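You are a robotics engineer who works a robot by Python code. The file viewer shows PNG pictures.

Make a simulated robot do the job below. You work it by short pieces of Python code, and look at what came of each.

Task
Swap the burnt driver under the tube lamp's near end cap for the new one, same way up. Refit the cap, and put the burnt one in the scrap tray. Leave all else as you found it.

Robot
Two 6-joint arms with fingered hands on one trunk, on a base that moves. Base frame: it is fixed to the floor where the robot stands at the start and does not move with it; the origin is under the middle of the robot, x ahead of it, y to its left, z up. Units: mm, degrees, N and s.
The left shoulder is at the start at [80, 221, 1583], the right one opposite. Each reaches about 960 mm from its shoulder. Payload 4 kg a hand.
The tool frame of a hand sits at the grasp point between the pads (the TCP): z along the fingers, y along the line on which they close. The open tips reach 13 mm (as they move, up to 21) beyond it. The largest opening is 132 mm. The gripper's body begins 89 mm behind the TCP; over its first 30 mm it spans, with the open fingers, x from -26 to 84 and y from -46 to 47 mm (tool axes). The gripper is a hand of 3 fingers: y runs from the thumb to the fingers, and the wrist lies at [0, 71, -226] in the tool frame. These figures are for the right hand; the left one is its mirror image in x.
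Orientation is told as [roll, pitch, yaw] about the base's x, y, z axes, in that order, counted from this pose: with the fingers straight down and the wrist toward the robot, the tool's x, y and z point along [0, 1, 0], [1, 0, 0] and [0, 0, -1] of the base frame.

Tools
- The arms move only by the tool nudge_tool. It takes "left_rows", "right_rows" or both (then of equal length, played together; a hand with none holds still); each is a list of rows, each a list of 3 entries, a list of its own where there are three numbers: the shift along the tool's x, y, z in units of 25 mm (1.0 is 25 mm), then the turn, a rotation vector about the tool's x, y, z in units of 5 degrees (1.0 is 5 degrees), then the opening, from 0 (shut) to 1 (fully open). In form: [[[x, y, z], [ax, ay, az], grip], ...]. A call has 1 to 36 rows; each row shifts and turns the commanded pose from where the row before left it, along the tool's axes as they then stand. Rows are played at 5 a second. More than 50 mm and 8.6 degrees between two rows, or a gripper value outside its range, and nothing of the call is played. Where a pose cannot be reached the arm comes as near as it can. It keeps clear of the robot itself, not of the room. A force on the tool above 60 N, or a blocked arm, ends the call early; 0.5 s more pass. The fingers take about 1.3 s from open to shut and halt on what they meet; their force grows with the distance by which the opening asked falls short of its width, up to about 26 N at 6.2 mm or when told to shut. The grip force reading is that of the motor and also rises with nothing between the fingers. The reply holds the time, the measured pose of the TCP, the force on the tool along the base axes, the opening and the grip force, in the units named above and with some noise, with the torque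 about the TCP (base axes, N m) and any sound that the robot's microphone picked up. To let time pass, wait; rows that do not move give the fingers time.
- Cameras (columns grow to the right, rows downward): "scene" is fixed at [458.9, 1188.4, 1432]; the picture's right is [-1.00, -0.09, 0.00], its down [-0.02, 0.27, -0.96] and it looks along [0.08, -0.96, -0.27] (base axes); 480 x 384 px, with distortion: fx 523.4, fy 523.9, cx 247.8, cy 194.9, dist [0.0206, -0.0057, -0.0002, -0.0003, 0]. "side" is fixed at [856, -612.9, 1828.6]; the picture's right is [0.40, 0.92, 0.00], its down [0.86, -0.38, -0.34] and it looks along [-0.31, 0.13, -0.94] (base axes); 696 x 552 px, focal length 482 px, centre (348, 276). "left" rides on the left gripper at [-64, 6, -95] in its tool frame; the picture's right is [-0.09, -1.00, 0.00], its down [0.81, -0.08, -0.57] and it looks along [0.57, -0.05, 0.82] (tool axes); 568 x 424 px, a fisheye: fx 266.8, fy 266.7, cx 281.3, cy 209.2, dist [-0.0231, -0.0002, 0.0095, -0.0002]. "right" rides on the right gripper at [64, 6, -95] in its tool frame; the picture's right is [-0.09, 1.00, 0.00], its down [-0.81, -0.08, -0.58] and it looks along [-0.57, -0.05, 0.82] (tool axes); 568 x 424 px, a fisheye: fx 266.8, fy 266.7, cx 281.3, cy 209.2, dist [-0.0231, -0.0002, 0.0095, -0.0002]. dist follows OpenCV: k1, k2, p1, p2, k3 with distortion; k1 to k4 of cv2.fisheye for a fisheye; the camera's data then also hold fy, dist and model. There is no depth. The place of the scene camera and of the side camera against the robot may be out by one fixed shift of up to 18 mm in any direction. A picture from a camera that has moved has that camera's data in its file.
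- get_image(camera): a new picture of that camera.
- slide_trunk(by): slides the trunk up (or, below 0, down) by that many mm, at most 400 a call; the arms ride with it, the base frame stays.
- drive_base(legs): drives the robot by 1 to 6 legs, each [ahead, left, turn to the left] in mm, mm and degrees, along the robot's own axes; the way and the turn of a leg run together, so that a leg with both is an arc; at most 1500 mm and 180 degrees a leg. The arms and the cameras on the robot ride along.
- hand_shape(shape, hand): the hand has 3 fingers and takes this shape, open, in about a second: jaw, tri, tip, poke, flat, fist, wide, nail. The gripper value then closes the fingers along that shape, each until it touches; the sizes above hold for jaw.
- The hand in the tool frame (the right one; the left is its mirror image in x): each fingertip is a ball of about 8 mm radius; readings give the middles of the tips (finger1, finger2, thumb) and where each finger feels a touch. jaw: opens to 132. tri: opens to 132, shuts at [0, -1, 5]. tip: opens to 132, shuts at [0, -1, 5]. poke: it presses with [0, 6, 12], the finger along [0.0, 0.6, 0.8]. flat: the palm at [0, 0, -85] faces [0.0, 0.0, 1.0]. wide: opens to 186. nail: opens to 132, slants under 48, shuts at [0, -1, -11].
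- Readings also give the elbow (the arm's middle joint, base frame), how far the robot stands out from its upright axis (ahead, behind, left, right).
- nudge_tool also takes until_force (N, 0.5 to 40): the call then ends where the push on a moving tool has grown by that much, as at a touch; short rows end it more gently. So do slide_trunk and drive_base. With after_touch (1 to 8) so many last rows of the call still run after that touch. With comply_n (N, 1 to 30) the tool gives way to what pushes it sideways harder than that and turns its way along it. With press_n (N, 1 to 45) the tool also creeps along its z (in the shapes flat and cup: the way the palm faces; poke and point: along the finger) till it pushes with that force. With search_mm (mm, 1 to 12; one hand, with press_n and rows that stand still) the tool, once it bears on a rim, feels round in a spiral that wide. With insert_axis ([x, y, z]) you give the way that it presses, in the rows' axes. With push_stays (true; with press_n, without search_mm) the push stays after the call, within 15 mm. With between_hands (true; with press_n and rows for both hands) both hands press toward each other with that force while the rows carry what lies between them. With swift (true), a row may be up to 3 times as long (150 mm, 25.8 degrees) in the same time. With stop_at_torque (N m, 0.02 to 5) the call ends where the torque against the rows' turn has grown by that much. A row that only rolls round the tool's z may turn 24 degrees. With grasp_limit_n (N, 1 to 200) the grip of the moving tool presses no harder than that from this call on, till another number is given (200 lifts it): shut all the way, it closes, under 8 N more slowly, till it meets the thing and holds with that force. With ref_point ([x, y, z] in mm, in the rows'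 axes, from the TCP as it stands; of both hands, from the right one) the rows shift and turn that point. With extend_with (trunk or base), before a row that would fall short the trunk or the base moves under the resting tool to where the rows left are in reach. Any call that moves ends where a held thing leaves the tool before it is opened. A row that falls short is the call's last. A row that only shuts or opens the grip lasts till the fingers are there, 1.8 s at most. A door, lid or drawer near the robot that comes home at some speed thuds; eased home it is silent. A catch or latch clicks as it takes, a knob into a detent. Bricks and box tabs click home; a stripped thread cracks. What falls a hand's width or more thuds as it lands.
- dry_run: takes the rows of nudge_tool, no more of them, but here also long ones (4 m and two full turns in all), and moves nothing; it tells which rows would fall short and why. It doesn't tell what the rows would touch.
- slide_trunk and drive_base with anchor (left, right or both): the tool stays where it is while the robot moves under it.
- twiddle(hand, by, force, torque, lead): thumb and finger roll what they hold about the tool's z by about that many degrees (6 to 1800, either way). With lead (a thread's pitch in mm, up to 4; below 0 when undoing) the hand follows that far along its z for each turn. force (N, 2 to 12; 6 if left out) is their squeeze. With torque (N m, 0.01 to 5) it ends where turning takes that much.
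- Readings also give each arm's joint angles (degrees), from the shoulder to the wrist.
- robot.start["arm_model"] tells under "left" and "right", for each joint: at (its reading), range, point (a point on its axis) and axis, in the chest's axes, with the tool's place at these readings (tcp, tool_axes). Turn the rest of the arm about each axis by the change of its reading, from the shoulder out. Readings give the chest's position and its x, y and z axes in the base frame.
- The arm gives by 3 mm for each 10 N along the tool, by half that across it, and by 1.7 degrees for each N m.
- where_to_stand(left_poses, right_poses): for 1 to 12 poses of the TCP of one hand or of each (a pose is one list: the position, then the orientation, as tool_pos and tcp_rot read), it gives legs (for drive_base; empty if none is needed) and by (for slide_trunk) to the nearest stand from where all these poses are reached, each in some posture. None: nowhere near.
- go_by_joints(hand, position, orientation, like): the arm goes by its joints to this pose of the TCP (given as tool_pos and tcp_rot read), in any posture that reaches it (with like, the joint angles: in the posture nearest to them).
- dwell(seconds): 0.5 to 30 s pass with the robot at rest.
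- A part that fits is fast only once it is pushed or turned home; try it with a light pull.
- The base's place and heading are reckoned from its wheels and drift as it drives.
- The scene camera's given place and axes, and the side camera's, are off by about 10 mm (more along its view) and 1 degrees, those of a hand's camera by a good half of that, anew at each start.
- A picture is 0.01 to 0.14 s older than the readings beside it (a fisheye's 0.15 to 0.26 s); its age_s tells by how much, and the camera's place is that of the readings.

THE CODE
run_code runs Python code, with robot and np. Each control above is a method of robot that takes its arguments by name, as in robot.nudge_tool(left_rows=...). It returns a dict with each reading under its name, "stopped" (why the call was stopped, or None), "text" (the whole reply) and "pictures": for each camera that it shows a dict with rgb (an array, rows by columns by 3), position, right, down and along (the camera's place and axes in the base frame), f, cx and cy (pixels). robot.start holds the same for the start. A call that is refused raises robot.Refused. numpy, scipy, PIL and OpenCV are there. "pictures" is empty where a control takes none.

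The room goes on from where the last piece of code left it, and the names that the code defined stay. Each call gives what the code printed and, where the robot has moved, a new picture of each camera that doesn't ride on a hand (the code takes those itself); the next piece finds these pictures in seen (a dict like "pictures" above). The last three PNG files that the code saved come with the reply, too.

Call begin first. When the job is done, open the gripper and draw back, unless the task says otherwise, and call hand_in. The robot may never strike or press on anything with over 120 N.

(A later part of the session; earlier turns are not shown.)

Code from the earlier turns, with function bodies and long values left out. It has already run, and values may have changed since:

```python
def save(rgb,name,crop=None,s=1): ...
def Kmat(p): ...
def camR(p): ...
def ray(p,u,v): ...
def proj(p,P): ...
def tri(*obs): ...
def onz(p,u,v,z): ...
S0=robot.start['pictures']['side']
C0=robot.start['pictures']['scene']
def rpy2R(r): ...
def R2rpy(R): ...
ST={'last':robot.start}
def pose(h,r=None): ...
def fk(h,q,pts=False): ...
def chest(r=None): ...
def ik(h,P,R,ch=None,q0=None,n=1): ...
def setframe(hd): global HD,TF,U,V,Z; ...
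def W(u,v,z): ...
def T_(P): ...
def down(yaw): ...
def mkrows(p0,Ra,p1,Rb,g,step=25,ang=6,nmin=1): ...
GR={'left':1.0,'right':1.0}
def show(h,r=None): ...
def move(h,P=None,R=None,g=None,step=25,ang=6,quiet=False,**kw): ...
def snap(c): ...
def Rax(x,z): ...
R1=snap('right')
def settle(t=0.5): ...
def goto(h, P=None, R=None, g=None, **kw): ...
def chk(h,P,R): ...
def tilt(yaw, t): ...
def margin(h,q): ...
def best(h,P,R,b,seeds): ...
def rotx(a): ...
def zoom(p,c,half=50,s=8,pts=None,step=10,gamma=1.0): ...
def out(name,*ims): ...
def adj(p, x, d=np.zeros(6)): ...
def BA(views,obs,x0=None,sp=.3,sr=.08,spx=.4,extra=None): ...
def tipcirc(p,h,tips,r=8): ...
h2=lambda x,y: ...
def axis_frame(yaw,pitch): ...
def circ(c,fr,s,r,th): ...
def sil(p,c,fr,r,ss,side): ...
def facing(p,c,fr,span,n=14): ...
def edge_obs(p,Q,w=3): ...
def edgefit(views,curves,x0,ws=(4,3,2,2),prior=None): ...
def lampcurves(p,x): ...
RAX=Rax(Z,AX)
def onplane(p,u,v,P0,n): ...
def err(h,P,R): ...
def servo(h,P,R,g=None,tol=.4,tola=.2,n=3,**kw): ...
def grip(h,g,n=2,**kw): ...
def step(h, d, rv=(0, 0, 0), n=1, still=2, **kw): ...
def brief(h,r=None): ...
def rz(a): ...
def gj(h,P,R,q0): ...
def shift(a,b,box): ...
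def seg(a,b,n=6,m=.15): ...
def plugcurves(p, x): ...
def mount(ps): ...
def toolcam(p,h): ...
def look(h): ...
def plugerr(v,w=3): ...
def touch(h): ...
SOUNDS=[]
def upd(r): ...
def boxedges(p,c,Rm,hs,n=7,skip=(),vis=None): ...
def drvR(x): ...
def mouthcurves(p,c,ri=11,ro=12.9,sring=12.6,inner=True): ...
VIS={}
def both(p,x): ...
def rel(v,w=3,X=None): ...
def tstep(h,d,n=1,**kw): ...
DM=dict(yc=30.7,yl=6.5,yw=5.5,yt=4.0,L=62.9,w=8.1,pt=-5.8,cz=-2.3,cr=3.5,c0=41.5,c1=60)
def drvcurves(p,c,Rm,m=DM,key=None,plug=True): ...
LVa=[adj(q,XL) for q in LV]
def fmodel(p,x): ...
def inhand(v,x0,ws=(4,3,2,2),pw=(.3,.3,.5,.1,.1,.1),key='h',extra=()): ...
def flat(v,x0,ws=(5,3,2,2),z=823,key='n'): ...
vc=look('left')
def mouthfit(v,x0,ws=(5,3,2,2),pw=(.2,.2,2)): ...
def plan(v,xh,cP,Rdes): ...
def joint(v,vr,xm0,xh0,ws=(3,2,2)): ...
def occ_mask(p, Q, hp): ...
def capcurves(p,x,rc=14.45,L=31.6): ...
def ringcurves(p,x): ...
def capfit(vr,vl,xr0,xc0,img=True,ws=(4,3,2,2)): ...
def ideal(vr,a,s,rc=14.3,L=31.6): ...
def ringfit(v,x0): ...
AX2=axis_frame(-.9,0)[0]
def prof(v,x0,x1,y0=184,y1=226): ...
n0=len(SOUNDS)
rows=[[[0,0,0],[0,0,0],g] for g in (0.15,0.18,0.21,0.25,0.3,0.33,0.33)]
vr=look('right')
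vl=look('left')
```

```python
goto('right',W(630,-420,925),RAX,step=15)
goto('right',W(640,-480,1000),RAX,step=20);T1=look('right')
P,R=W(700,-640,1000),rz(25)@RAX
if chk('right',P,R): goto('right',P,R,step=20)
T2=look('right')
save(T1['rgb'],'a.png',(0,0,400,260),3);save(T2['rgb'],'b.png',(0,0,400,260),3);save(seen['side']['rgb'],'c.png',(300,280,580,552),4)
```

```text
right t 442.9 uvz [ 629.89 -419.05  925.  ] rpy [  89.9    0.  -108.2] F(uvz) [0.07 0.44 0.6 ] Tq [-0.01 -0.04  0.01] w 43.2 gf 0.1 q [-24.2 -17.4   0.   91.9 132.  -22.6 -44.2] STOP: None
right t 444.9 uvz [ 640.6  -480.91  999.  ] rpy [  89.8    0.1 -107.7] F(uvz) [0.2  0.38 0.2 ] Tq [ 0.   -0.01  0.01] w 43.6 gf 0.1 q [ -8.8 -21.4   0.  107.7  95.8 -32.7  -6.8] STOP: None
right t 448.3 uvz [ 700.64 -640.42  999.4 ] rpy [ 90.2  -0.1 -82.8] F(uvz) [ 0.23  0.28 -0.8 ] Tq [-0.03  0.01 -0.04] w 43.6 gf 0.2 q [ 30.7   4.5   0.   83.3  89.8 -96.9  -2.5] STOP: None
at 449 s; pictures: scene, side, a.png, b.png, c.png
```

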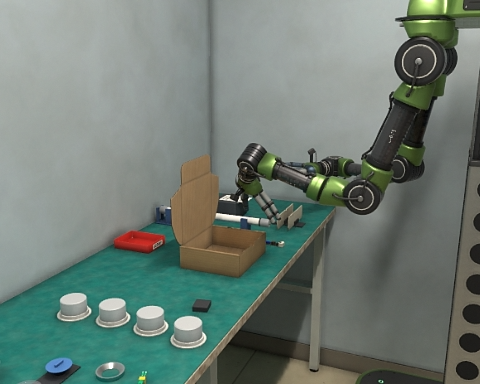

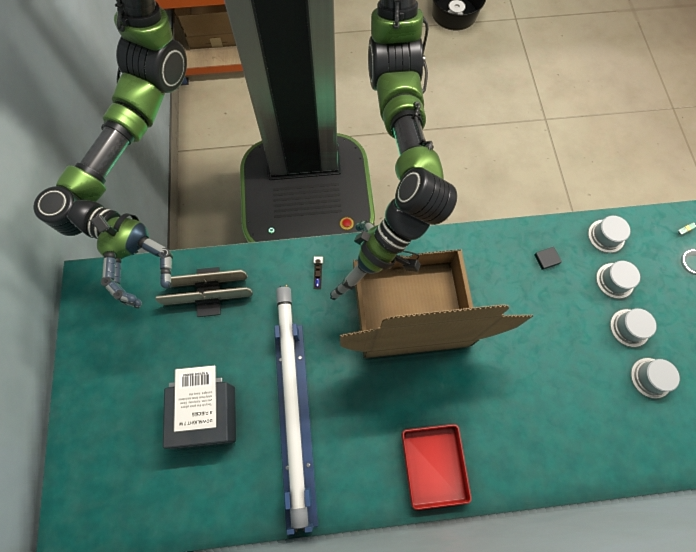

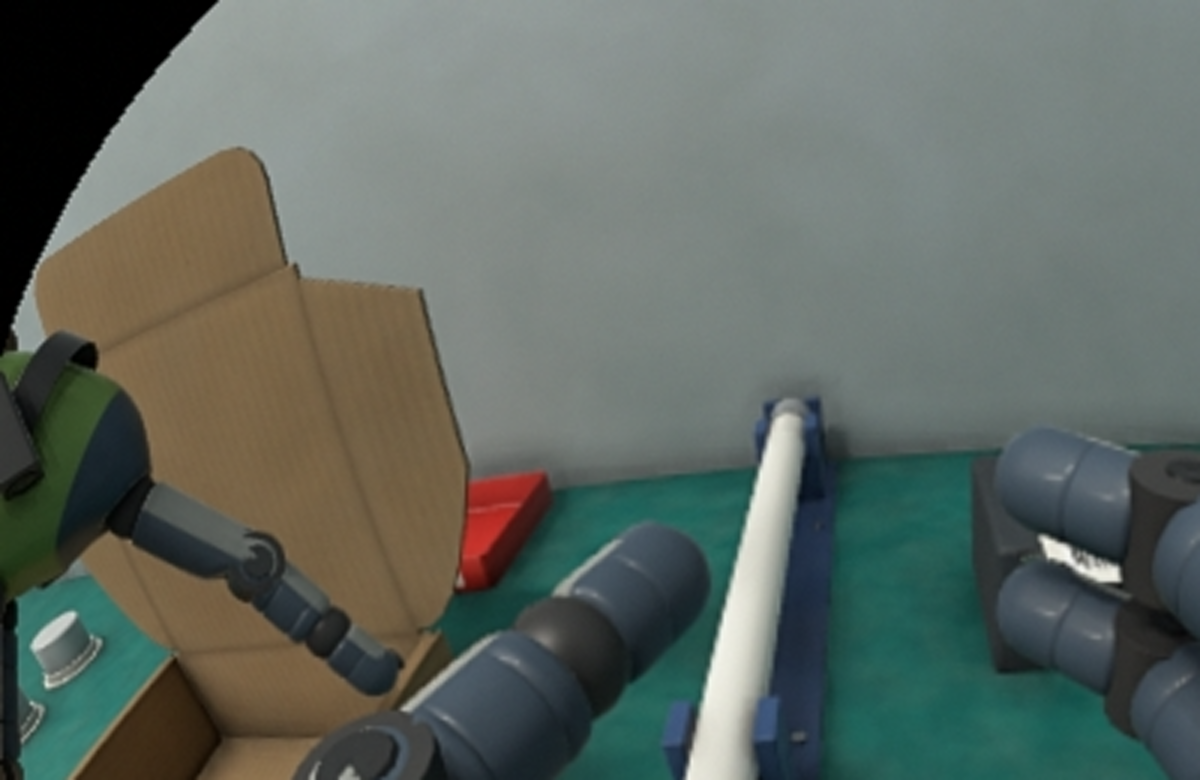

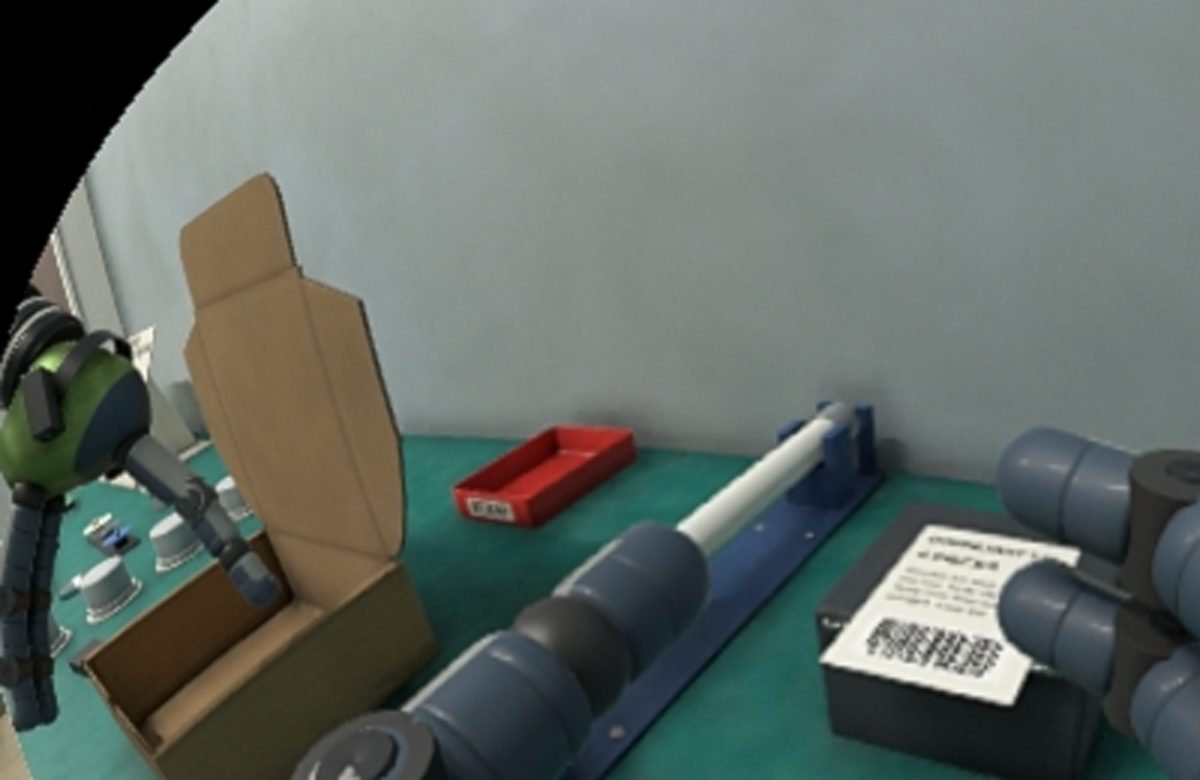

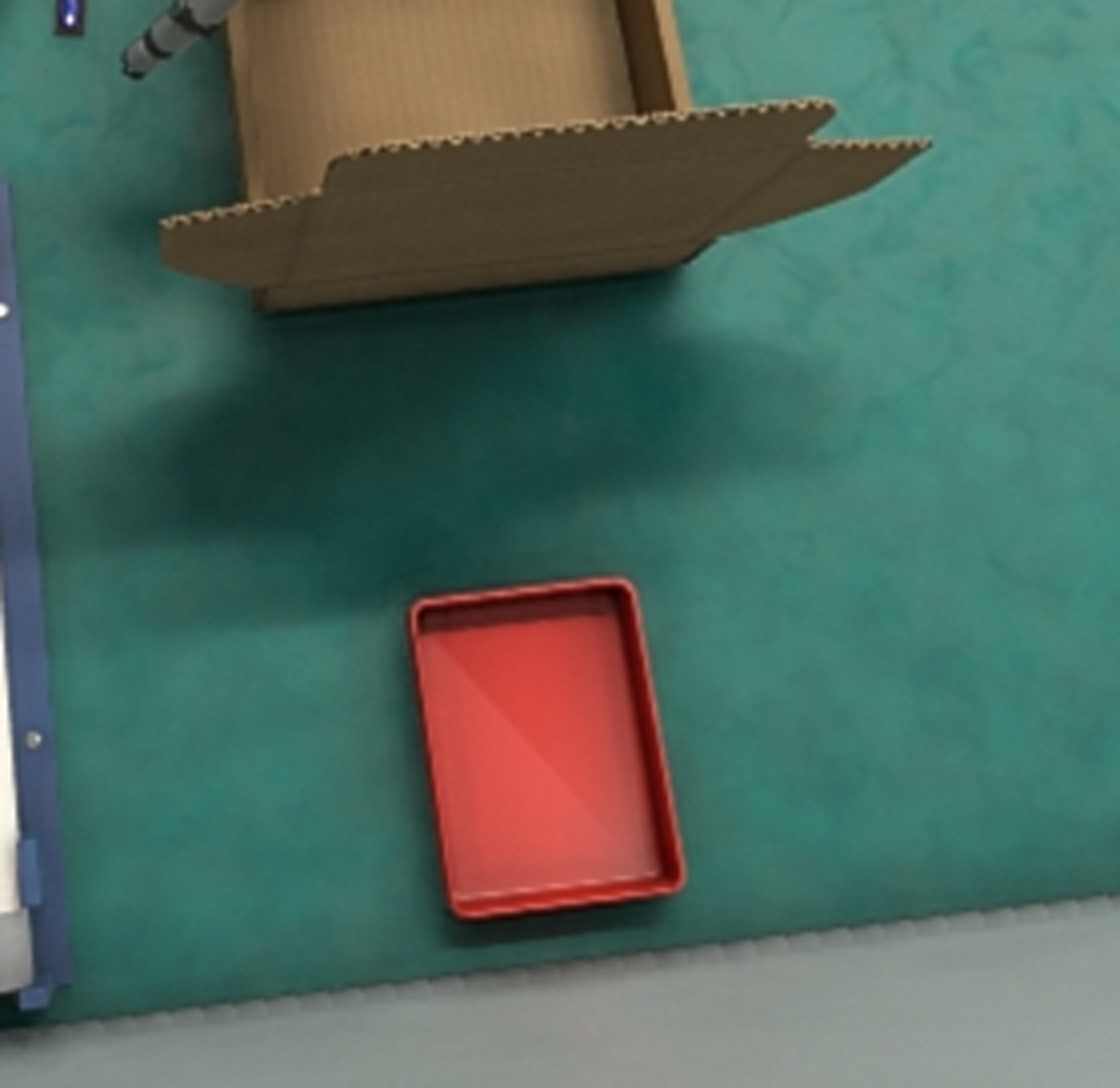

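```python
h3=lambda x,y:((x-1)/3,(y-1)/3)
LID={}
for nm,a,b in [('flap top',(422,290),(362,299)),('flap low',(470,468),(403,437)),('lid corner',(296,266),(299,265)),('top right',(252,151),(269,174)),('hinge',(437,630),(400,562)),('tray near right top',(481,560),(529,499)),('tray near right bottom',(484,590),(530,528)),('tray far right top',(546,474),(633,430)),('lamp end',(790,408),(836,412))]:
    Q,e=tri((T1,*h3(*a)),(T2,*h3(*b)));LID[nm]=T_(Q);print(nm,T_(Q),e)
for nm,b in [('near left',(455,487)),('near right',(529,499)),('far left',(555,426)),('far right',(633,430))]: print(nm,T_(onz(T2,*h3(*b),832)))
for uv in [(402,430),(458,424),(471,502),(413,510)]: print(T_(onz(S0,*uv,832)))
print('side: mouth-like check',T_(onz(S0,284,287.5,851)),'wall',T_(onz(S0,500,513,803)),T_(onz(T2,*h3(700,453),803)))
print('table edge',T_(onz(vc,*h2(600,637),803)),T_(onz(vc,*h2(200,580),803)))
```

```text
flap top [ 833.36 -317.22 1030.15] [0.23 0.23]
flap low [ 835.32 -315.5   950.71] [0.83 0.83]
lid corner [ 833.13 -258.23 1057.94] [0.34 0.34]
top right [ 831.57 -249.92 1114.44] [0.82 0.82]
hinge [ 832.78 -267.45  869.63] [0.83 0.83]
tray near right top [ 994.87 -206.96  820.66] [1.03 1.03]
tray near right bottom [ 990.67 -202.95  797.14] [0.12 0.12]
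tray far right top [1125.62 -215.25  824.79] [1.32 1.32]
lamp end [1114.8  -426.48  857.3 ] [0.18 0.18]
near left [ 984.74 -124.2   832.  ]
near right [ 978.65 -227.71  832.  ]
far left [1115.03 -126.17  832.  ]
far right [1112.98 -227.13  832.  ]
[ 979.75 -216.03  832.  ]
[ 980.18 -104.17  832.  ]
[1121.28 -105.31  832.  ]
[1123.31 -215.89  832.  ]
side: mouth-like check [ 666.31 -427.47  851.  ] wall [1149.59  -47.11  803.  ] [1135.5  -278.68  803.  ]
table edge [ 541.93 -409.9   803.  ] [ 543.29 -219.15  803.  ]
at 449 s; pictures: none, as the robot has not moved
```

```python
p=LVa[0]
print('column front (base frame, robot at origin)',onz(p,*h2(565,533),268),onz(p,*h2(693,514),268))
print('legs',T_(onz(toolcam(R1,'right'),*h2(884,146),0)),T_(onz(toolcam(R1,'right'),*h2(360,172),0)))
print('from scene',T_(onz(C0,314,370,0)))
save(seen['scene']['rgb'],'a.png',(150,230,480,384),4)
P,R=W(560,-640,960),rz(10)@RAX
if chk('right',P,R): goto('right',P,R,step=20)
v=look('right');save(v['rgb'],'b.png',None,2)
w=robot.where_to_stand(right_poses=[[*W(1030,-165,830),*R2rpy(down(-135))]]);print(w['text'])
```

```text
column front (base frame, robot at origin) [-44.48 121.6  268.  ] [ -47.88 -131.85  268.  ]
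legs [596.67 263.22   0.  ] [ 598.29 -843.29    0.  ]
from scene [ 598.19 -778.38    0.  ]
right t 452.2 uvz [ 559.31 -640.04  960.  ] rpy [ 89.9   0.1 -97.7] F(uvz) [0.16 0.16 0.5 ] Tq [-0.01  0.03  0.01] w 43.6 gf 0.1 q [ 43.1 -20.    0.  100.2  89.3 -94.3  -9.8] STOP: None
legs: [[300.0, 150.0, 0.0]]
by: -200.0
at 453 s; pictures: scene, side, a.png, b.png
```

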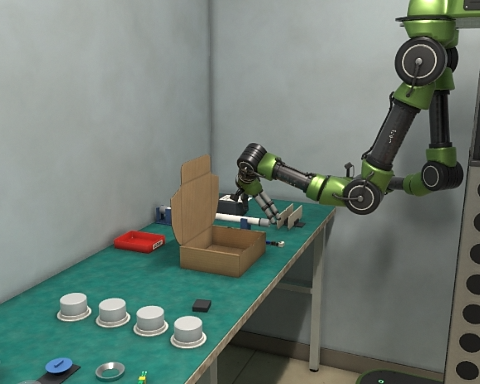

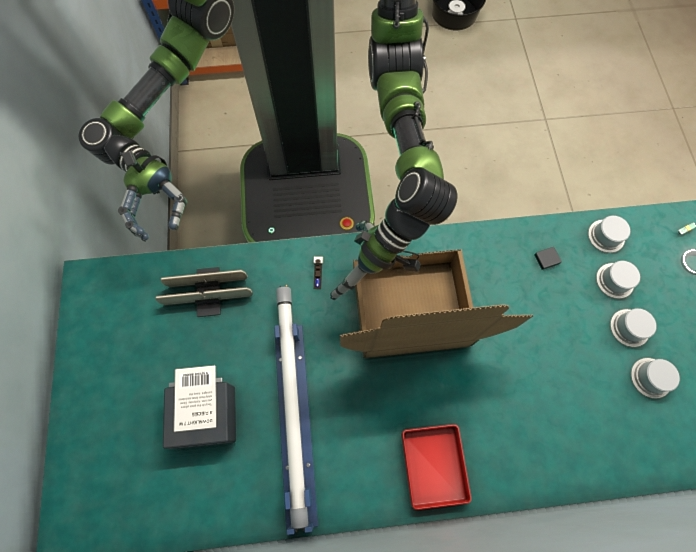

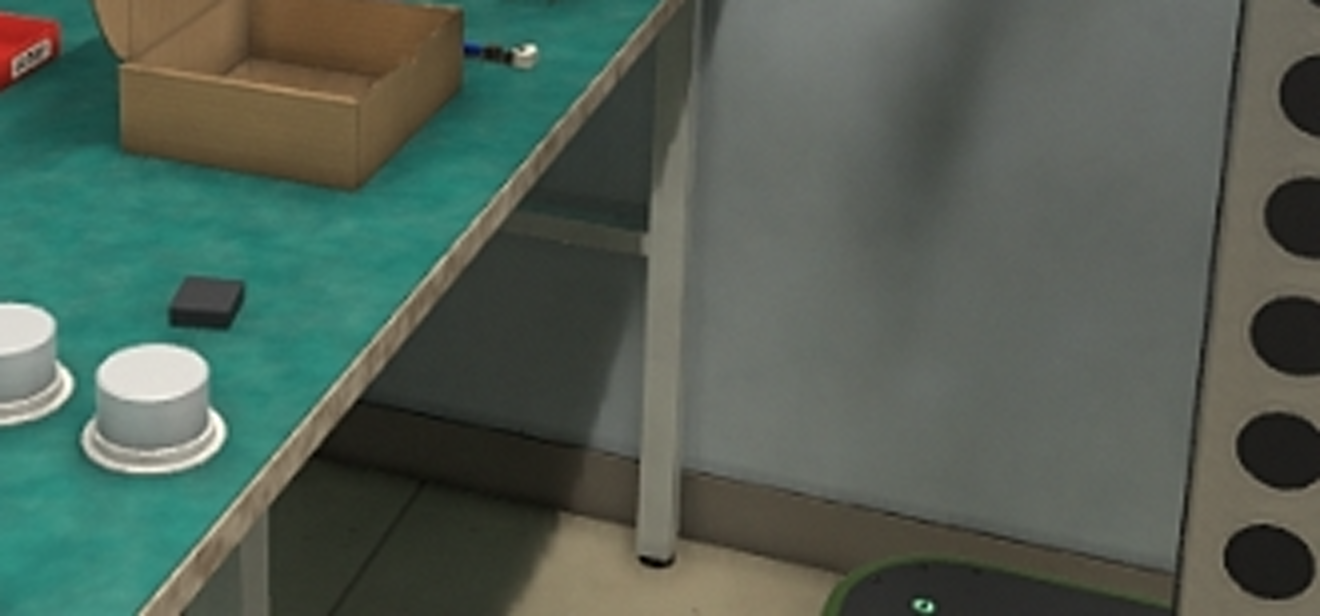

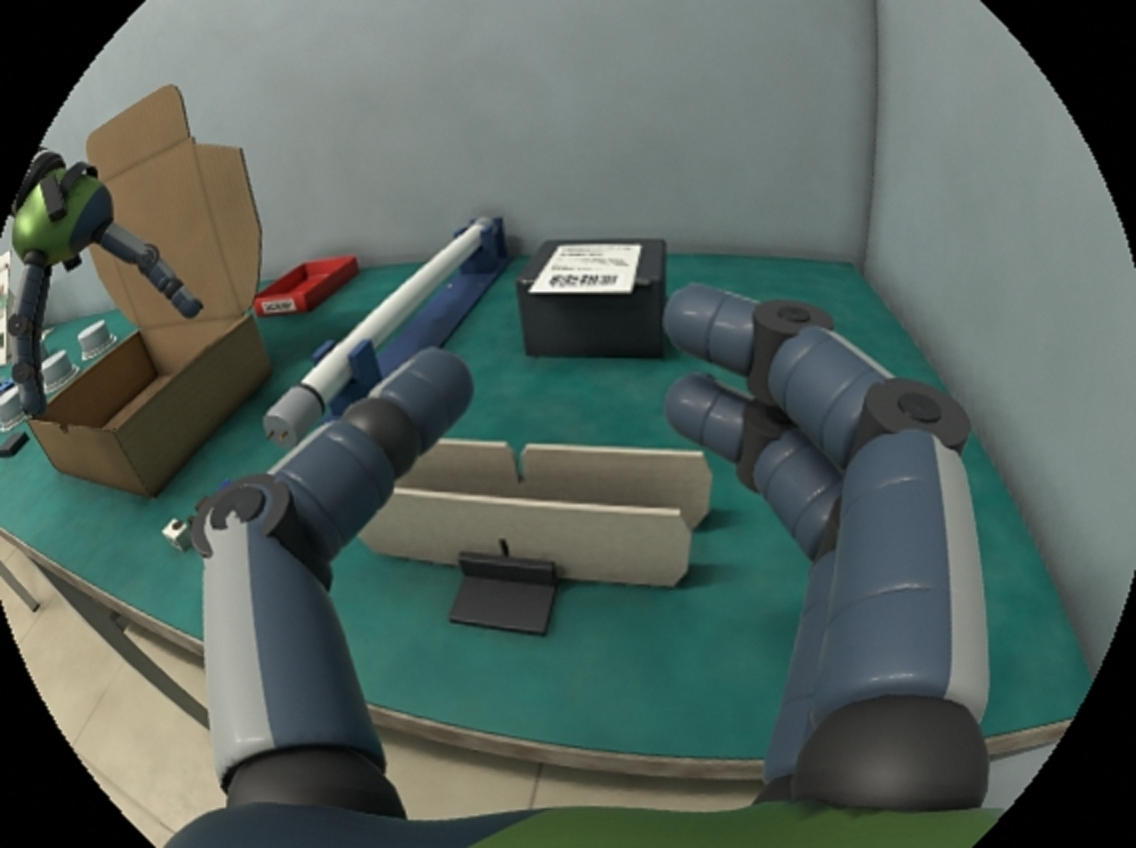

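```python
lidpts=np.array([[833,v_,z] for v_ in np.arange(-317,31,8) for z in np.arange(870,1121,8) if (z<=1035 or (-262<=v_<=-25))])
def clearance(h,q,ch):
    T,RT,Pj=fk(h,q,True);c,Rc=ch;g=lambda x:T_(c+Rc@x)
    S,E,Wr,Tp=g(Pj[1]),g(Pj[3]),g(Pj[5]),g(T);palm=g(T+RT@np.array([0,0,-115]));cam=g(T+RT@np.array([64 if h=='right' else -64,6,-100]))
    def ds(a,b):
        t=np.clip((lidpts-a)@(b-a)/max((b-a)@(b-a),1e-9),0,1);return np.linalg.norm(lidpts-a-np.outer(t,b-a),axis=1).min()
    return dict(upper=round(ds(S,E)-70),fore=round(ds(E,Wr)-62),hand=round(ds(Wr,palm)-55),cam=round(ds(cam,cam)-30),fing=round(ds(palm,Tp)-65),elbow=E.round(),wrist=Wr.round())
for b in [(470,-320,1420),(470,-380,1380),(440,-340,1380)]:
    ch=(W(*b),TF)
    for nm,R in [('v',down(-90)),('r15',down(-90)@rotx(15)),('r-15',down(-90)@rotx(-15))]:
        for P in (W(1035,-170,818),W(1035,-170,880)):
            q,e=ik('right',P,R,ch,[-30,40,0,40,35,-60,110]);print(b,nm,T_(P)[2],q.round(0),round(e),clearance('right',q,ch))
c0=T_(ST['last']['chest position']);print(c0)
for P,R in [(W(c0[0]+150,c0[1]+560,1000),down(180)),(W(c0[0]+230,c0[1]+520,1020),down(170)),(W(c0[0]+260,c0[1]+450,1020),down(160))]:
    q,e=ik('left',P,R);print(T_(P),q.round(0),round(e))
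```

```text
(470, -320, 1420) v 818.0 [-31.  34.   0.  48.  38. -64. 110.] 0 {'upper': 92, 'fore': 15, 'hand': 147, 'cam': 236, 'fing': 137, 'elbow': array([ 751., -414., 1129.]), 'wrist': array([1035., -241., 1044.])}
(470, -320, 1420) v 880.0 [-31.  31.   0.  62.  35. -73. 117.] 0 {'upper': 95, 'fore': 26, 'hand': 147, 'cam': 236, 'fing': 137, 'elbow': array([ 742., -420., 1121.]), 'wrist': array([1035., -241., 1106.])}
(470, -320, 1420) r15 818.0 [-26.  29.   0.  52.  56. -63.  98.] 0 {'upper': 108, 'fore': 20, 'hand': 147, 'cam': 236, 'fing': 137, 'elbow': array([ 738., -444., 1110.]), 'wrist': array([1035., -297., 1018.])}
(470, -320, 1420) r15 880.0 [-26.  27.   0.  66.  51. -70. 108.] 0 {'upper': 114, 'fore': 33, 'hand': 147, 'cam': 236, 'fing': 137, 'elbow': array([ 727., -449., 1102.]), 'wrist': array([1035., -297., 1080.])}
(470, -320, 1420) r-15 818.0 [-36.  43.   0.  34.  23. -63. 118.] 0 {'upper': 66, 'fore': -7, 'hand': 147, 'cam': 236, 'fing': 137, 'elbow': array([ 774., -371., 1171.]), 'wrist': array([1035., -180., 1054.])}
(470, -320, 1420) r-15 880.0 [-36.  39.   0.  52.  21. -76. 124.] 0 {'upper': 76, 'fore': -4, 'hand': 147, 'cam': 236, 'fing': 137, 'elbow': array([ 759., -383., 1152.]), 'wrist': array([1035., -180., 1116.])}
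(470, -380, 1380) v 818.0 [-36.  40.   0.  44.  36. -63. 116.] 0 {'upper': 95, 'fore': 20, 'hand': 147, 'cam': 236, 'fing': 137, 'elbow': array([ 764., -439., 1117.]), 'wrist': array([1035., -241., 1044.])}
(470, -380, 1380) v 880.0 [-36.  38.   0.  58.  33. -72. 123.] 0 {'upper': 98, 'fore': 35, 'hand': 147, 'cam': 236, 'fing': 137, 'elbow': array([ 758., -444., 1109.]), 'wrist': array([1035., -241., 1106.])}
(470, -380, 1380) r15 818.0 [-32.  33.   0.  51.  53. -61. 105.] 0 {'upper': 117, 'fore': 30, 'hand': 147, 'cam': 236, 'fing': 137, 'elbow': array([ 749., -474., 1088.]), 'wrist': array([1035., -297., 1018.])}
(470, -380, 1380) r15 880.0 [-32.  32.   0.  64.  49. -68. 114.] 0 {'upper': 122, 'fore': 41, 'hand': 147, 'cam': 236, 'fing': 137, 'elbow': array([ 742., -478., 1082.]), 'wrist': array([1035., -297., 1080.])}
(470, -380, 1380) r-15 818.0 [-41.  57.   0.  12.  23. -55. 120.] 0 {'upper': 84, 'fore': 17, 'hand': 146, 'cam': 236, 'fing': 137, 'elbow': array([ 801., -380., 1210.]), 'wrist': array([1034., -180., 1054.])}
(470, -380, 1380) r-15 880.0 [-41.  47.   0.  43.  20. -74. 128.] 0 {'upper': 87, 'fore': 11, 'hand': 147, 'cam': 236, 'fing': 137, 'elbow': array([ 775., -402., 1155.]), 'wrist': array([1035., -180., 1116.])}
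(440, -340, 1380) v 818.0 [-32.  41.   0.  43.  37. -65. 111.] 0 {'upper': 88, 'fore': 11, 'hand': 147, 'cam': 236, 'fing': 137, 'elbow': array([ 749., -416., 1121.]), 'wrist': array([1035., -241., 1044.])}
(440, -340, 1380) v 880.0 [-32.  39.   0.  56.  35. -75. 118.] 0 {'upper': 91, 'fore': 26, 'hand': 147, 'cam': 236, 'fing': 137, 'elbow': array([ 742., -421., 1112.]), 'wrist': array([1035., -241., 1106.])}
(440, -340, 1380) r15 818.0 [-27.  35.   0.  48.  54. -64. 100.] 0 {'upper': 106, 'fore': 17, 'hand': 147, 'cam': 236, 'fing': 137, 'elbow': array([ 736., -448., 1095.]), 'wrist': array([1035., -297., 1018.])}
(440, -340, 1380) r15 880.0 [-27.  33.   0.  62.  51. -71. 110.] 0 {'upper': 110, 'fore': 29, 'hand': 147, 'cam': 236, 'fing': 137, 'elbow': array([ 728., -452., 1088.]), 'wrist': array([1035., -297., 1080.])}
(440, -340, 1380) r-15 818.0 [-36.  55.   0.  17.  24. -59. 116.] 0 {'upper': 70, 'fore': -1, 'hand': 147, 'cam': 236, 'fing': 137, 'elbow': array([ 782., -364., 1197.]), 'wrist': array([1035., -180., 1054.])}
(440, -340, 1380) r-15 880.0 [-36.  47.   0.  43.  21. -76. 124.] 0 {'upper': 76, 'fore': -5, 'hand': 147, 'cam': 236, 'fing': 137, 'elbow': array([ 759., -382., 1153.]), 'wrist': array([1035., -180., 1116.])}
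[ 105.47 -358.6  1422.6 ]
[ 255.47  201.4  1000.  ] [  92.   -1.    0.  127.   46. -115.  115.] 10
[ 335.47  161.4  1020.  ] [  77.   -2.    0.  132.   46. -115.  121.] 10
[ 365.47   91.4  1020.  ] [  67.   -9.    0.  139.   45. -115.  121.] 11
at 453 s; pictures: none, as the robot has not moved
```

```python
res=[]
for b in [(500,-380,1450),(500,-440,1420),(500,-440,1470),(480,-440,1420),(500,-380,1500)]:
    ch=(W(*b),TF)
    for yw in (-90,-70):
      for rl in (10,25):
        R=down(yw)@rotx(rl)
        q,e=ik('right',W(1040,-170,820),R,ch,[-30,40,0,40,45,-60,110])
        if e<1 and q[3]>25:
            c=clearance('right',q,ch);res.append((c['fore'],b,yw,rl,q.round(0),c['wrist']))
for x in sorted(res,key=lambda x:-x[0])[:10]: print(x)
for P,R in [(W(c0[0]+200,c0[1]+620,960),tilt(170,-20)@rotx(-20)),(W(c0[0]+250,c0[1]+600,960),down(170)@rotx(-25)),(W(c0[0]+250,c0[1]+560,960),down(190))]:
    q,e=ik('left',P,R);print(T_(P),q.round(0),round(e))
print('base corners',T_(onz(vc,*h2(357,740),268)),T_(onz(vc,*h2(655,750),268)),T_(onz(vc,*h2(505,672),268)))
```

```text
(74, (500, -440, 1420), -90, 25, array([-35.,  38.,   0.,  32.,  74., -50.,  84.]), array([1040., -329.,  995.]))
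(67, (500, -440, 1420), -90, 10, array([-39.,  44.,   0.,  26.,  53., -48., 100.]), array([1040., -279., 1030.]))
(62, (500, -380, 1450), -90, 25, array([-30.,  32.,   0.,  37.,  74., -55.,  81.]), array([1040., -329.,  995.]))
(53, (500, -380, 1450), -90, 10, array([-35.,  35.,   0.,  38.,  52., -53.,  99.]), array([1040., -279., 1030.]))
[305.47 261.4  960.  ] [  74.   16.    0.   96.   26. -115.  115.] 50
[355.47 241.4  960.  ] [  63.   11.    0.  109.   15. -114.  115.] 0
[355.47 201.4  960.  ] [ 75.  -2.   0. 122.  35. -98. 129.] 0
base corners [ 208.04 -133.68  268.  ] [ 228.75 -591.67  268.  ] [ 356.05 -357.88  268.  ]
at 453 s; pictures: none, as the robot has not moved
```

```python
move('left',g=0.3,quiet=True)
ok=True
for P,R in [(W(600,-240,960),tilt(140,-10)),(W(520,60,960),down(160)),(W(330,200,950),down(185))]:
    if ok and chk('left',P,R): goto('left',P,R,step=20)
    else: ok=False
print(ok,ST['last']['stands out'],T_(ST['last']['left_elbow']))
print([q.round(0).tolist() for q in ik('right',W(580,-520,980),down(-90),n=6)])
```

```text
left t 456.6 uvz [ 599.9  -239.52  960.3 ] rpy [  9.8   0.2 122.5] F(uvz) [-0.24  0.76  0.3 ] Tq [-0.   -0.02  0.  ] w 39.6 gf 0.1 q [ -2.3   4.    0.  115.   29.1 -88.7 154.7] STOP: None
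left t 460.8 uvz [521.07  60.28 960.3 ] rpy [  0.4  -0.2 141.9] F(uvz) [-0.47  0.48  0.7 ] Tq [-0.02  0.02 -0.01] w 39.6 gf 0.1 q [ 41.7  -0.5   0.  120.7  34.4 -96.7 130.8] STOP: None
left t 464.2 uvz [329.77 199.97 948.8 ] rpy [ -0.1   0.2 167.8] F(uvz) [ 0.41 -0.29  0.6 ] Tq [0.01 0.01 0.01] w 39.6 gf 0.0 q [  79.7   -2.7    0.   120.9   39.  -101.1  120.8] STOP: None
True [485.0, 290.0, 653.0, 441.0] [ 190.85 -122.74 1044.5 ]
[[0.0, 9.0, 0.0, 113.0, 45.0, -115.0, 111.0], [0.0, 9.0, 0.0, 113.0, -135.0, 115.0, -69.0]]
at 464 s; pictures: scene, side
```

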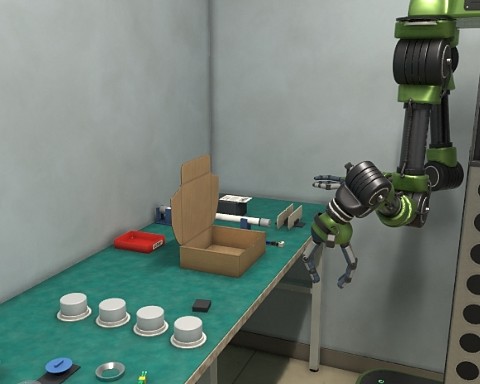

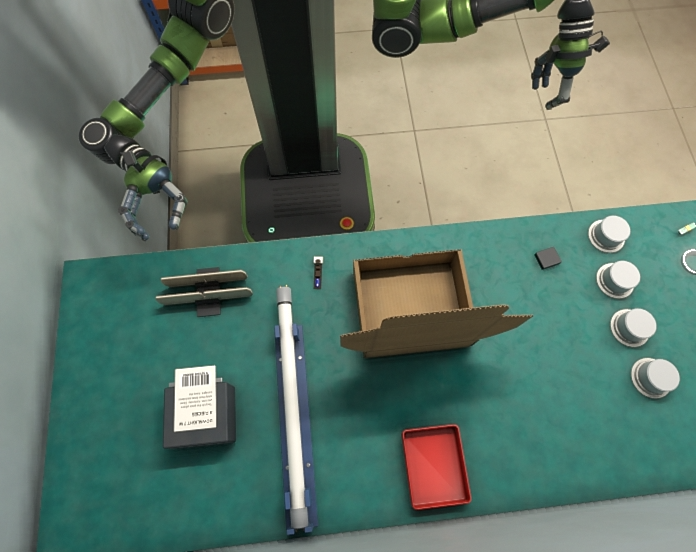

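```python
ok=True
for P,R in [(W(630,-600,960),tilt(-85,-45)),(W(620,-420,930),down(-90)),(W(615,-345,885),down(-95))]:
    if ok and chk('right',P,R): goto('right',P,R,step=20)
    else: ok=False
v=look('right');save(v['rgb'],'a.png',None,2)
```

```text
right t 466.8 uvz [ 629.41 -600.08  961.4 ] rpy [  45.1   -0.1 -102.8] F(uvz) [-0.47  0.48 -1.1 ] Tq [ 0.03 -0.01 -0.02] w 43.6 gf 0.0 q [ 17.5  -8.8   0.  117.7  53.8 -87.   57.5] STOP: None
right t 470.7 uvz [ 620.62 -419.9   929.8 ] rpy [   0.    -0.1 -107.4] F(uvz) [0.48 0.47 0.6 ] Tq [-0.01  0.01  0.02] w 43.6 gf 0.1 q [-12.9  12.7   0.   98.9  39.7 -99.4 112.3] STOP: None
right t 472.7 uvz [ 615.06 -345.5   885.2 ] rpy [  -0.2    0.  -112.3] F(uvz) [ 0.44 -0.07 -0.4 ] Tq [0.05 0.03 0.01] w 43.6 gf 0.1 q [-22.4  12.9   0.   91.1  35.6 -85.2 118.6] STOP: None
at 473 s; pictures: scene, side, a.png
```

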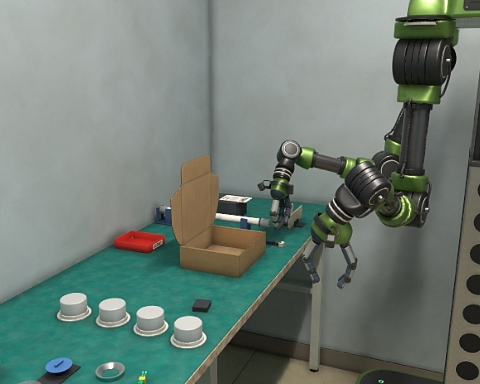

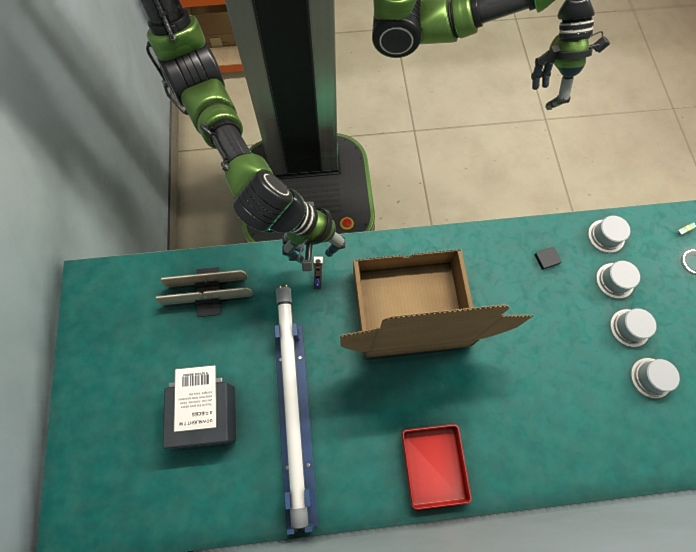

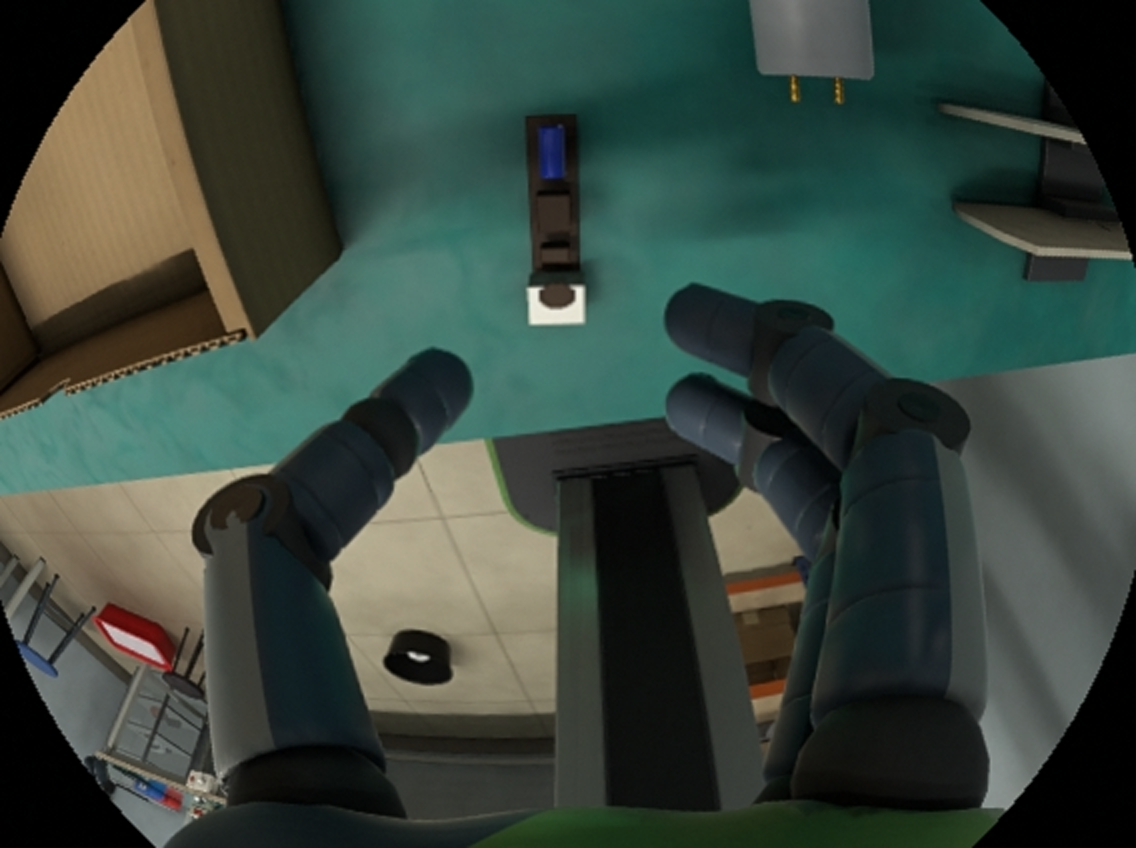

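```python
VIS.clear()
c=T_(onz(v,278,152,816.5));XO=flat(v,[c[0],c[1],809.5,-7,0,0],z=809.5,key='o')
RO=down(-90+XO[3]);cO=W(*XO[:3])+drvR(XO)[:,0]*15.5
move('right',g=0.26,quiet=True)
P=cO-RO[:,1]*0.5;P[2]=842
goto('right',P,RO,step=10)
v=look('right');x=flat(v,XO,z=809.5,key='o');cO=W(*x[:3])+drvR(x)[:,0]*15.5
P,R=v['tcp'];e=R.T@(cO-P);print('grip point in tool',e)
out('a.png',zoom(v,(280,140),(70,90),4,np.vstack([proj(v,C) for C in drvcurves(v,W(*x[:3]),drvR(x),DM,'o')]),gamma=.6))
```

```text
n 117 med 0.25 x [ 606.84 -339.31  809.51   -8.72    0.     -0.  ]
right t 476.4 uvz [ 622.84 -342.92  841.9 ] rpy [   0.3    0.2 -116. ] F(uvz) [-0.58 -0.5  -0.4 ] Tq [0.02 0.02 0.  ] w 34.4 gf 0.1 q [-22.8  12.8   0.   84.   35.  -76.7 117.4] STOP: None
n 122 med 0.32 x [ 606.17 -341.84  809.     -8.53    0.     -0.  ]
grip point in tool [-1.37  1.43 32.88]
at 477 s; pictures: scene, side, a.png
```

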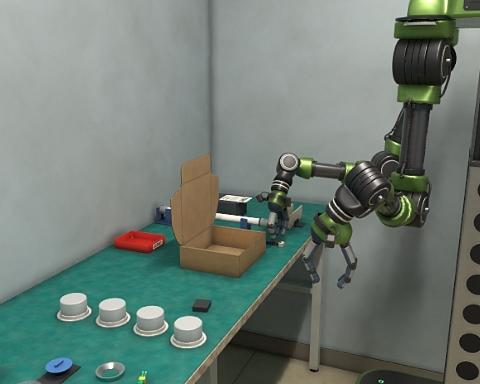

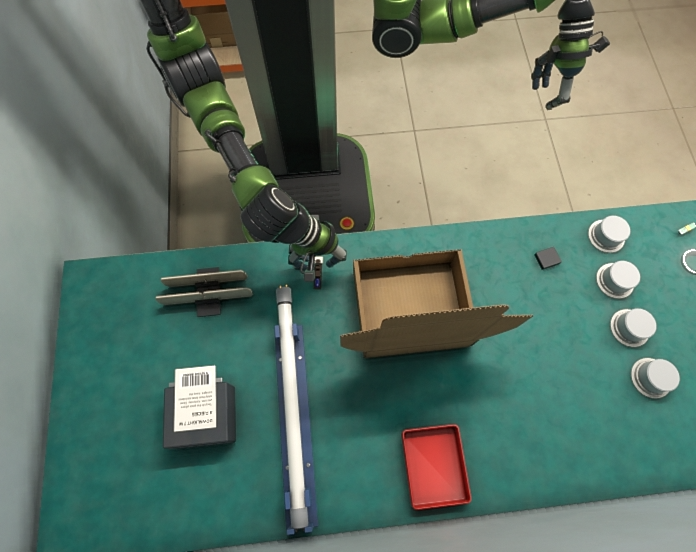

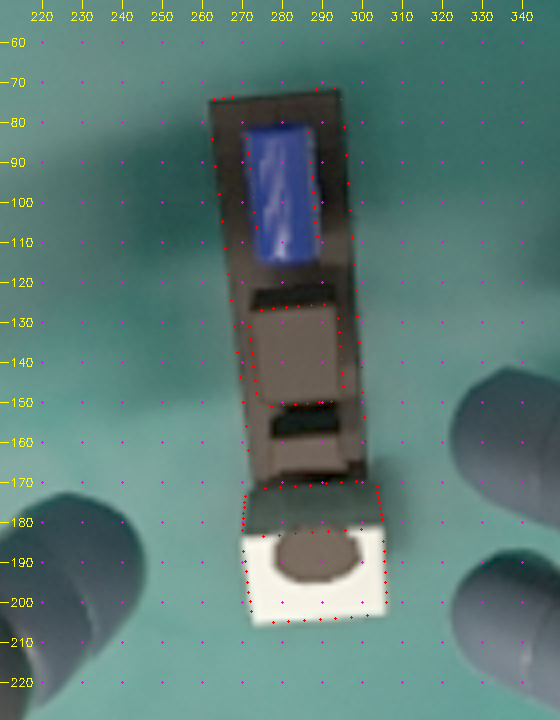

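```python
tstep('right',[e[0],e[1]+.5,17],n=4,until_force=3);brief('right')
step('right',-Z*13,n=13,still=0,until_force=2);brief('right')
step('right',Z*1.3);brief('right')
grip('right',0,5,grasp_limit_n=10);brief('right');touch('right');v0=look('right')
step('right',Z*12,n=4);brief('right');touch('right');v1=look('right')
settle(3);v2=look('right');touch('right');print('creep',shift(v1,v2,(268,85,298,160)))
out('a.png',*[zoom(v,(283,165),(55,90),4,gamma=.6) for v in (v0,v1,v2)])
```

```text
[ 621.  -342.5  825.9] F [-0.2  0.2 -0.1] Tq [ 0.01  0.   -0.01] w 34.4 None []
[ 622.7 -343.1  815.6] F [1.5 0.4 0.7] Tq [-0.04  0.02  0.02] w 34.4 stopped in row 13 (right hand): the force on the tool changed by as much as was asked; the commanded pose now lies on the row's line, as far along as the tool got []
[ 622.1 -343.6  815.5] F [-0.4  0.2 -0. ] Tq [ 0.03 -0.01  0.01] w 34.4 None []
[ 622.  -343.6  815.5] F [ 0.2 -0.1  0.2] Tq [ 0.03 -0.02 -0.03] w 9.4 None []
tips [[12.1, 11.0, 4.6], [-11.8, 14.5, 5.4], [0.3, -12.9, 2.6]] touch [[11.9, 5.1, 5.4], [-11.3, 8.1, 4.2], [-0.3, -6.6, 4.0]] w 9.4 gf 9.9
[ 621.5 -343.6  828.4] F [0.1 0.4 0. ] Tq [-0.02  0.02 -0.01] w 9.4 None []
tips [[12.1, 11.0, 4.6], [-11.9, 13.5, 4.7], [0.3, -12.9, 2.6]] touch [[12.3, 4.9, 4.7], [-10.7, 8.3, 4.7], [0.2, -6.8, 3.6]] w 9.4 gf 10.4
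tips [[12.1, 11.0, 4.6], [-11.9, 13.5, 4.7], [-0.3, -12.6, 4.5]] touch [[12.0, 4.6, 5.3], [-10.5, 7.3, 4.9], [0.2, -7.7, 3.9]] w 9.1 gf 10.1
creep [-1.08 -0.22]
at 490 s; pictures: scene, side, a.png
```

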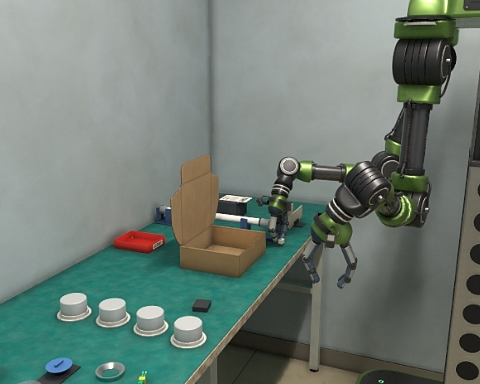

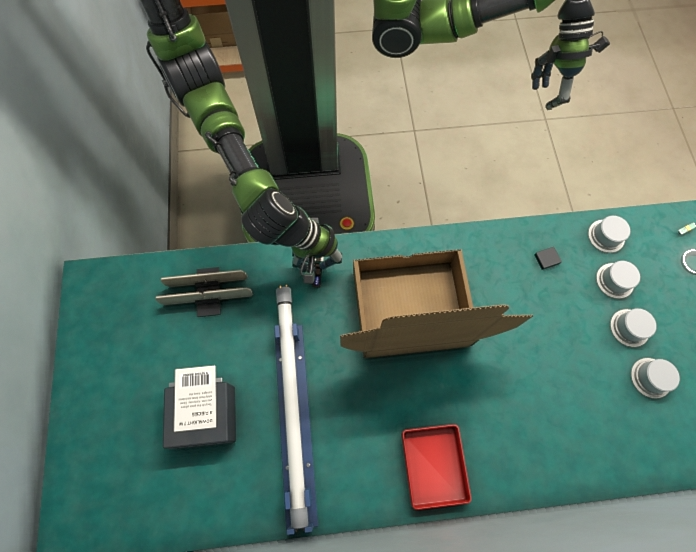

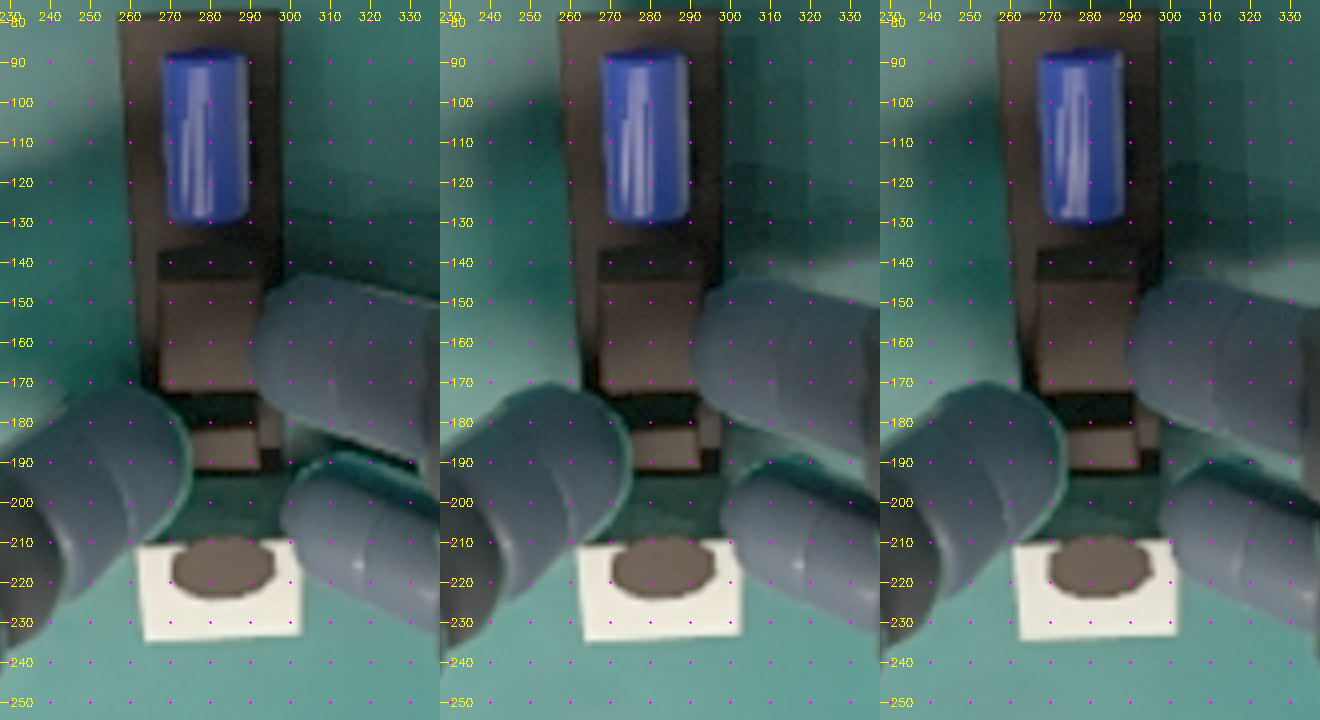

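```python
goto('right',W(612,-345,890),RO,step=12)
goto('right',W(615,-385,930),down(-90),step=12)
r=upd(robot.drive_base(legs=[[0,-78,0],[200,0,0]]));print(r['stopped'],r['robot x, y, heading'],T_(r['chest position']));settle();show('right');show('left');touch('right')
v=look('right');save(v['rgb'],'a.png',None,2)
```

```text
right t 492.4 uvz [ 612.88 -345.24  891.  ] rpy [  -0.3   -0.2 -116.3] F(uvz) [ 1.1  -0.81  0.6 ] Tq [ 0.   -0.01  0.02] w 9.1 gf 9.9 q [-22.9  12.    0.   93.2  33.9 -83.7 122.9] STOP: None
right t 494.5 uvz [ 614.63 -383.82  927.9 ] rpy [   0.1    0.2 -107.8] F(uvz) [-0.29 -0.41  0.4 ] Tq [-0.01 -0.   -0.03] w 9.1 gf 9.6 q [-17.4  12.7   0.   98.6  38.6 -96.2 115.6] STOP: None
None [156.4, -513.7, -19.1] [ 301.5  -439.82 1422.4 ]
right t 498.2 uvz [ 812.95 -468.94  927.5 ] rpy [   0.1    0.2 -107.9] F(uvz) [ 0.03 -0.1  -0.2 ] Tq [-0.01  0.02 -0.01] w 9.1 gf 10.4 q [-17.4  12.7   0.   98.6  38.6 -96.2 115.6] STOP: None
left t 498.2 uvz [528.14 118.33 948.5 ] rpy [ -0.1   0.2 167.8] F(uvz) [0.02 1.58 0.5 ] Tq [ 0.01  0.04 -0.02] w 39.6 gf 0.0 q [  79.8   -2.7    0.   121.    39.  -101.2  120.7] STOP: None
tips [[12.1, 11.0, 4.6], [-11.9, 13.5, 4.7], [-0.3, -12.6, 4.5]] touch [[12.5, 4.8, 4.8], [-10.5, 7.8, 4.6], [0.2, -7.6, 4.0]] w 9.1 gf 10.4
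at 499 s; pictures: scene, side, a.png
```

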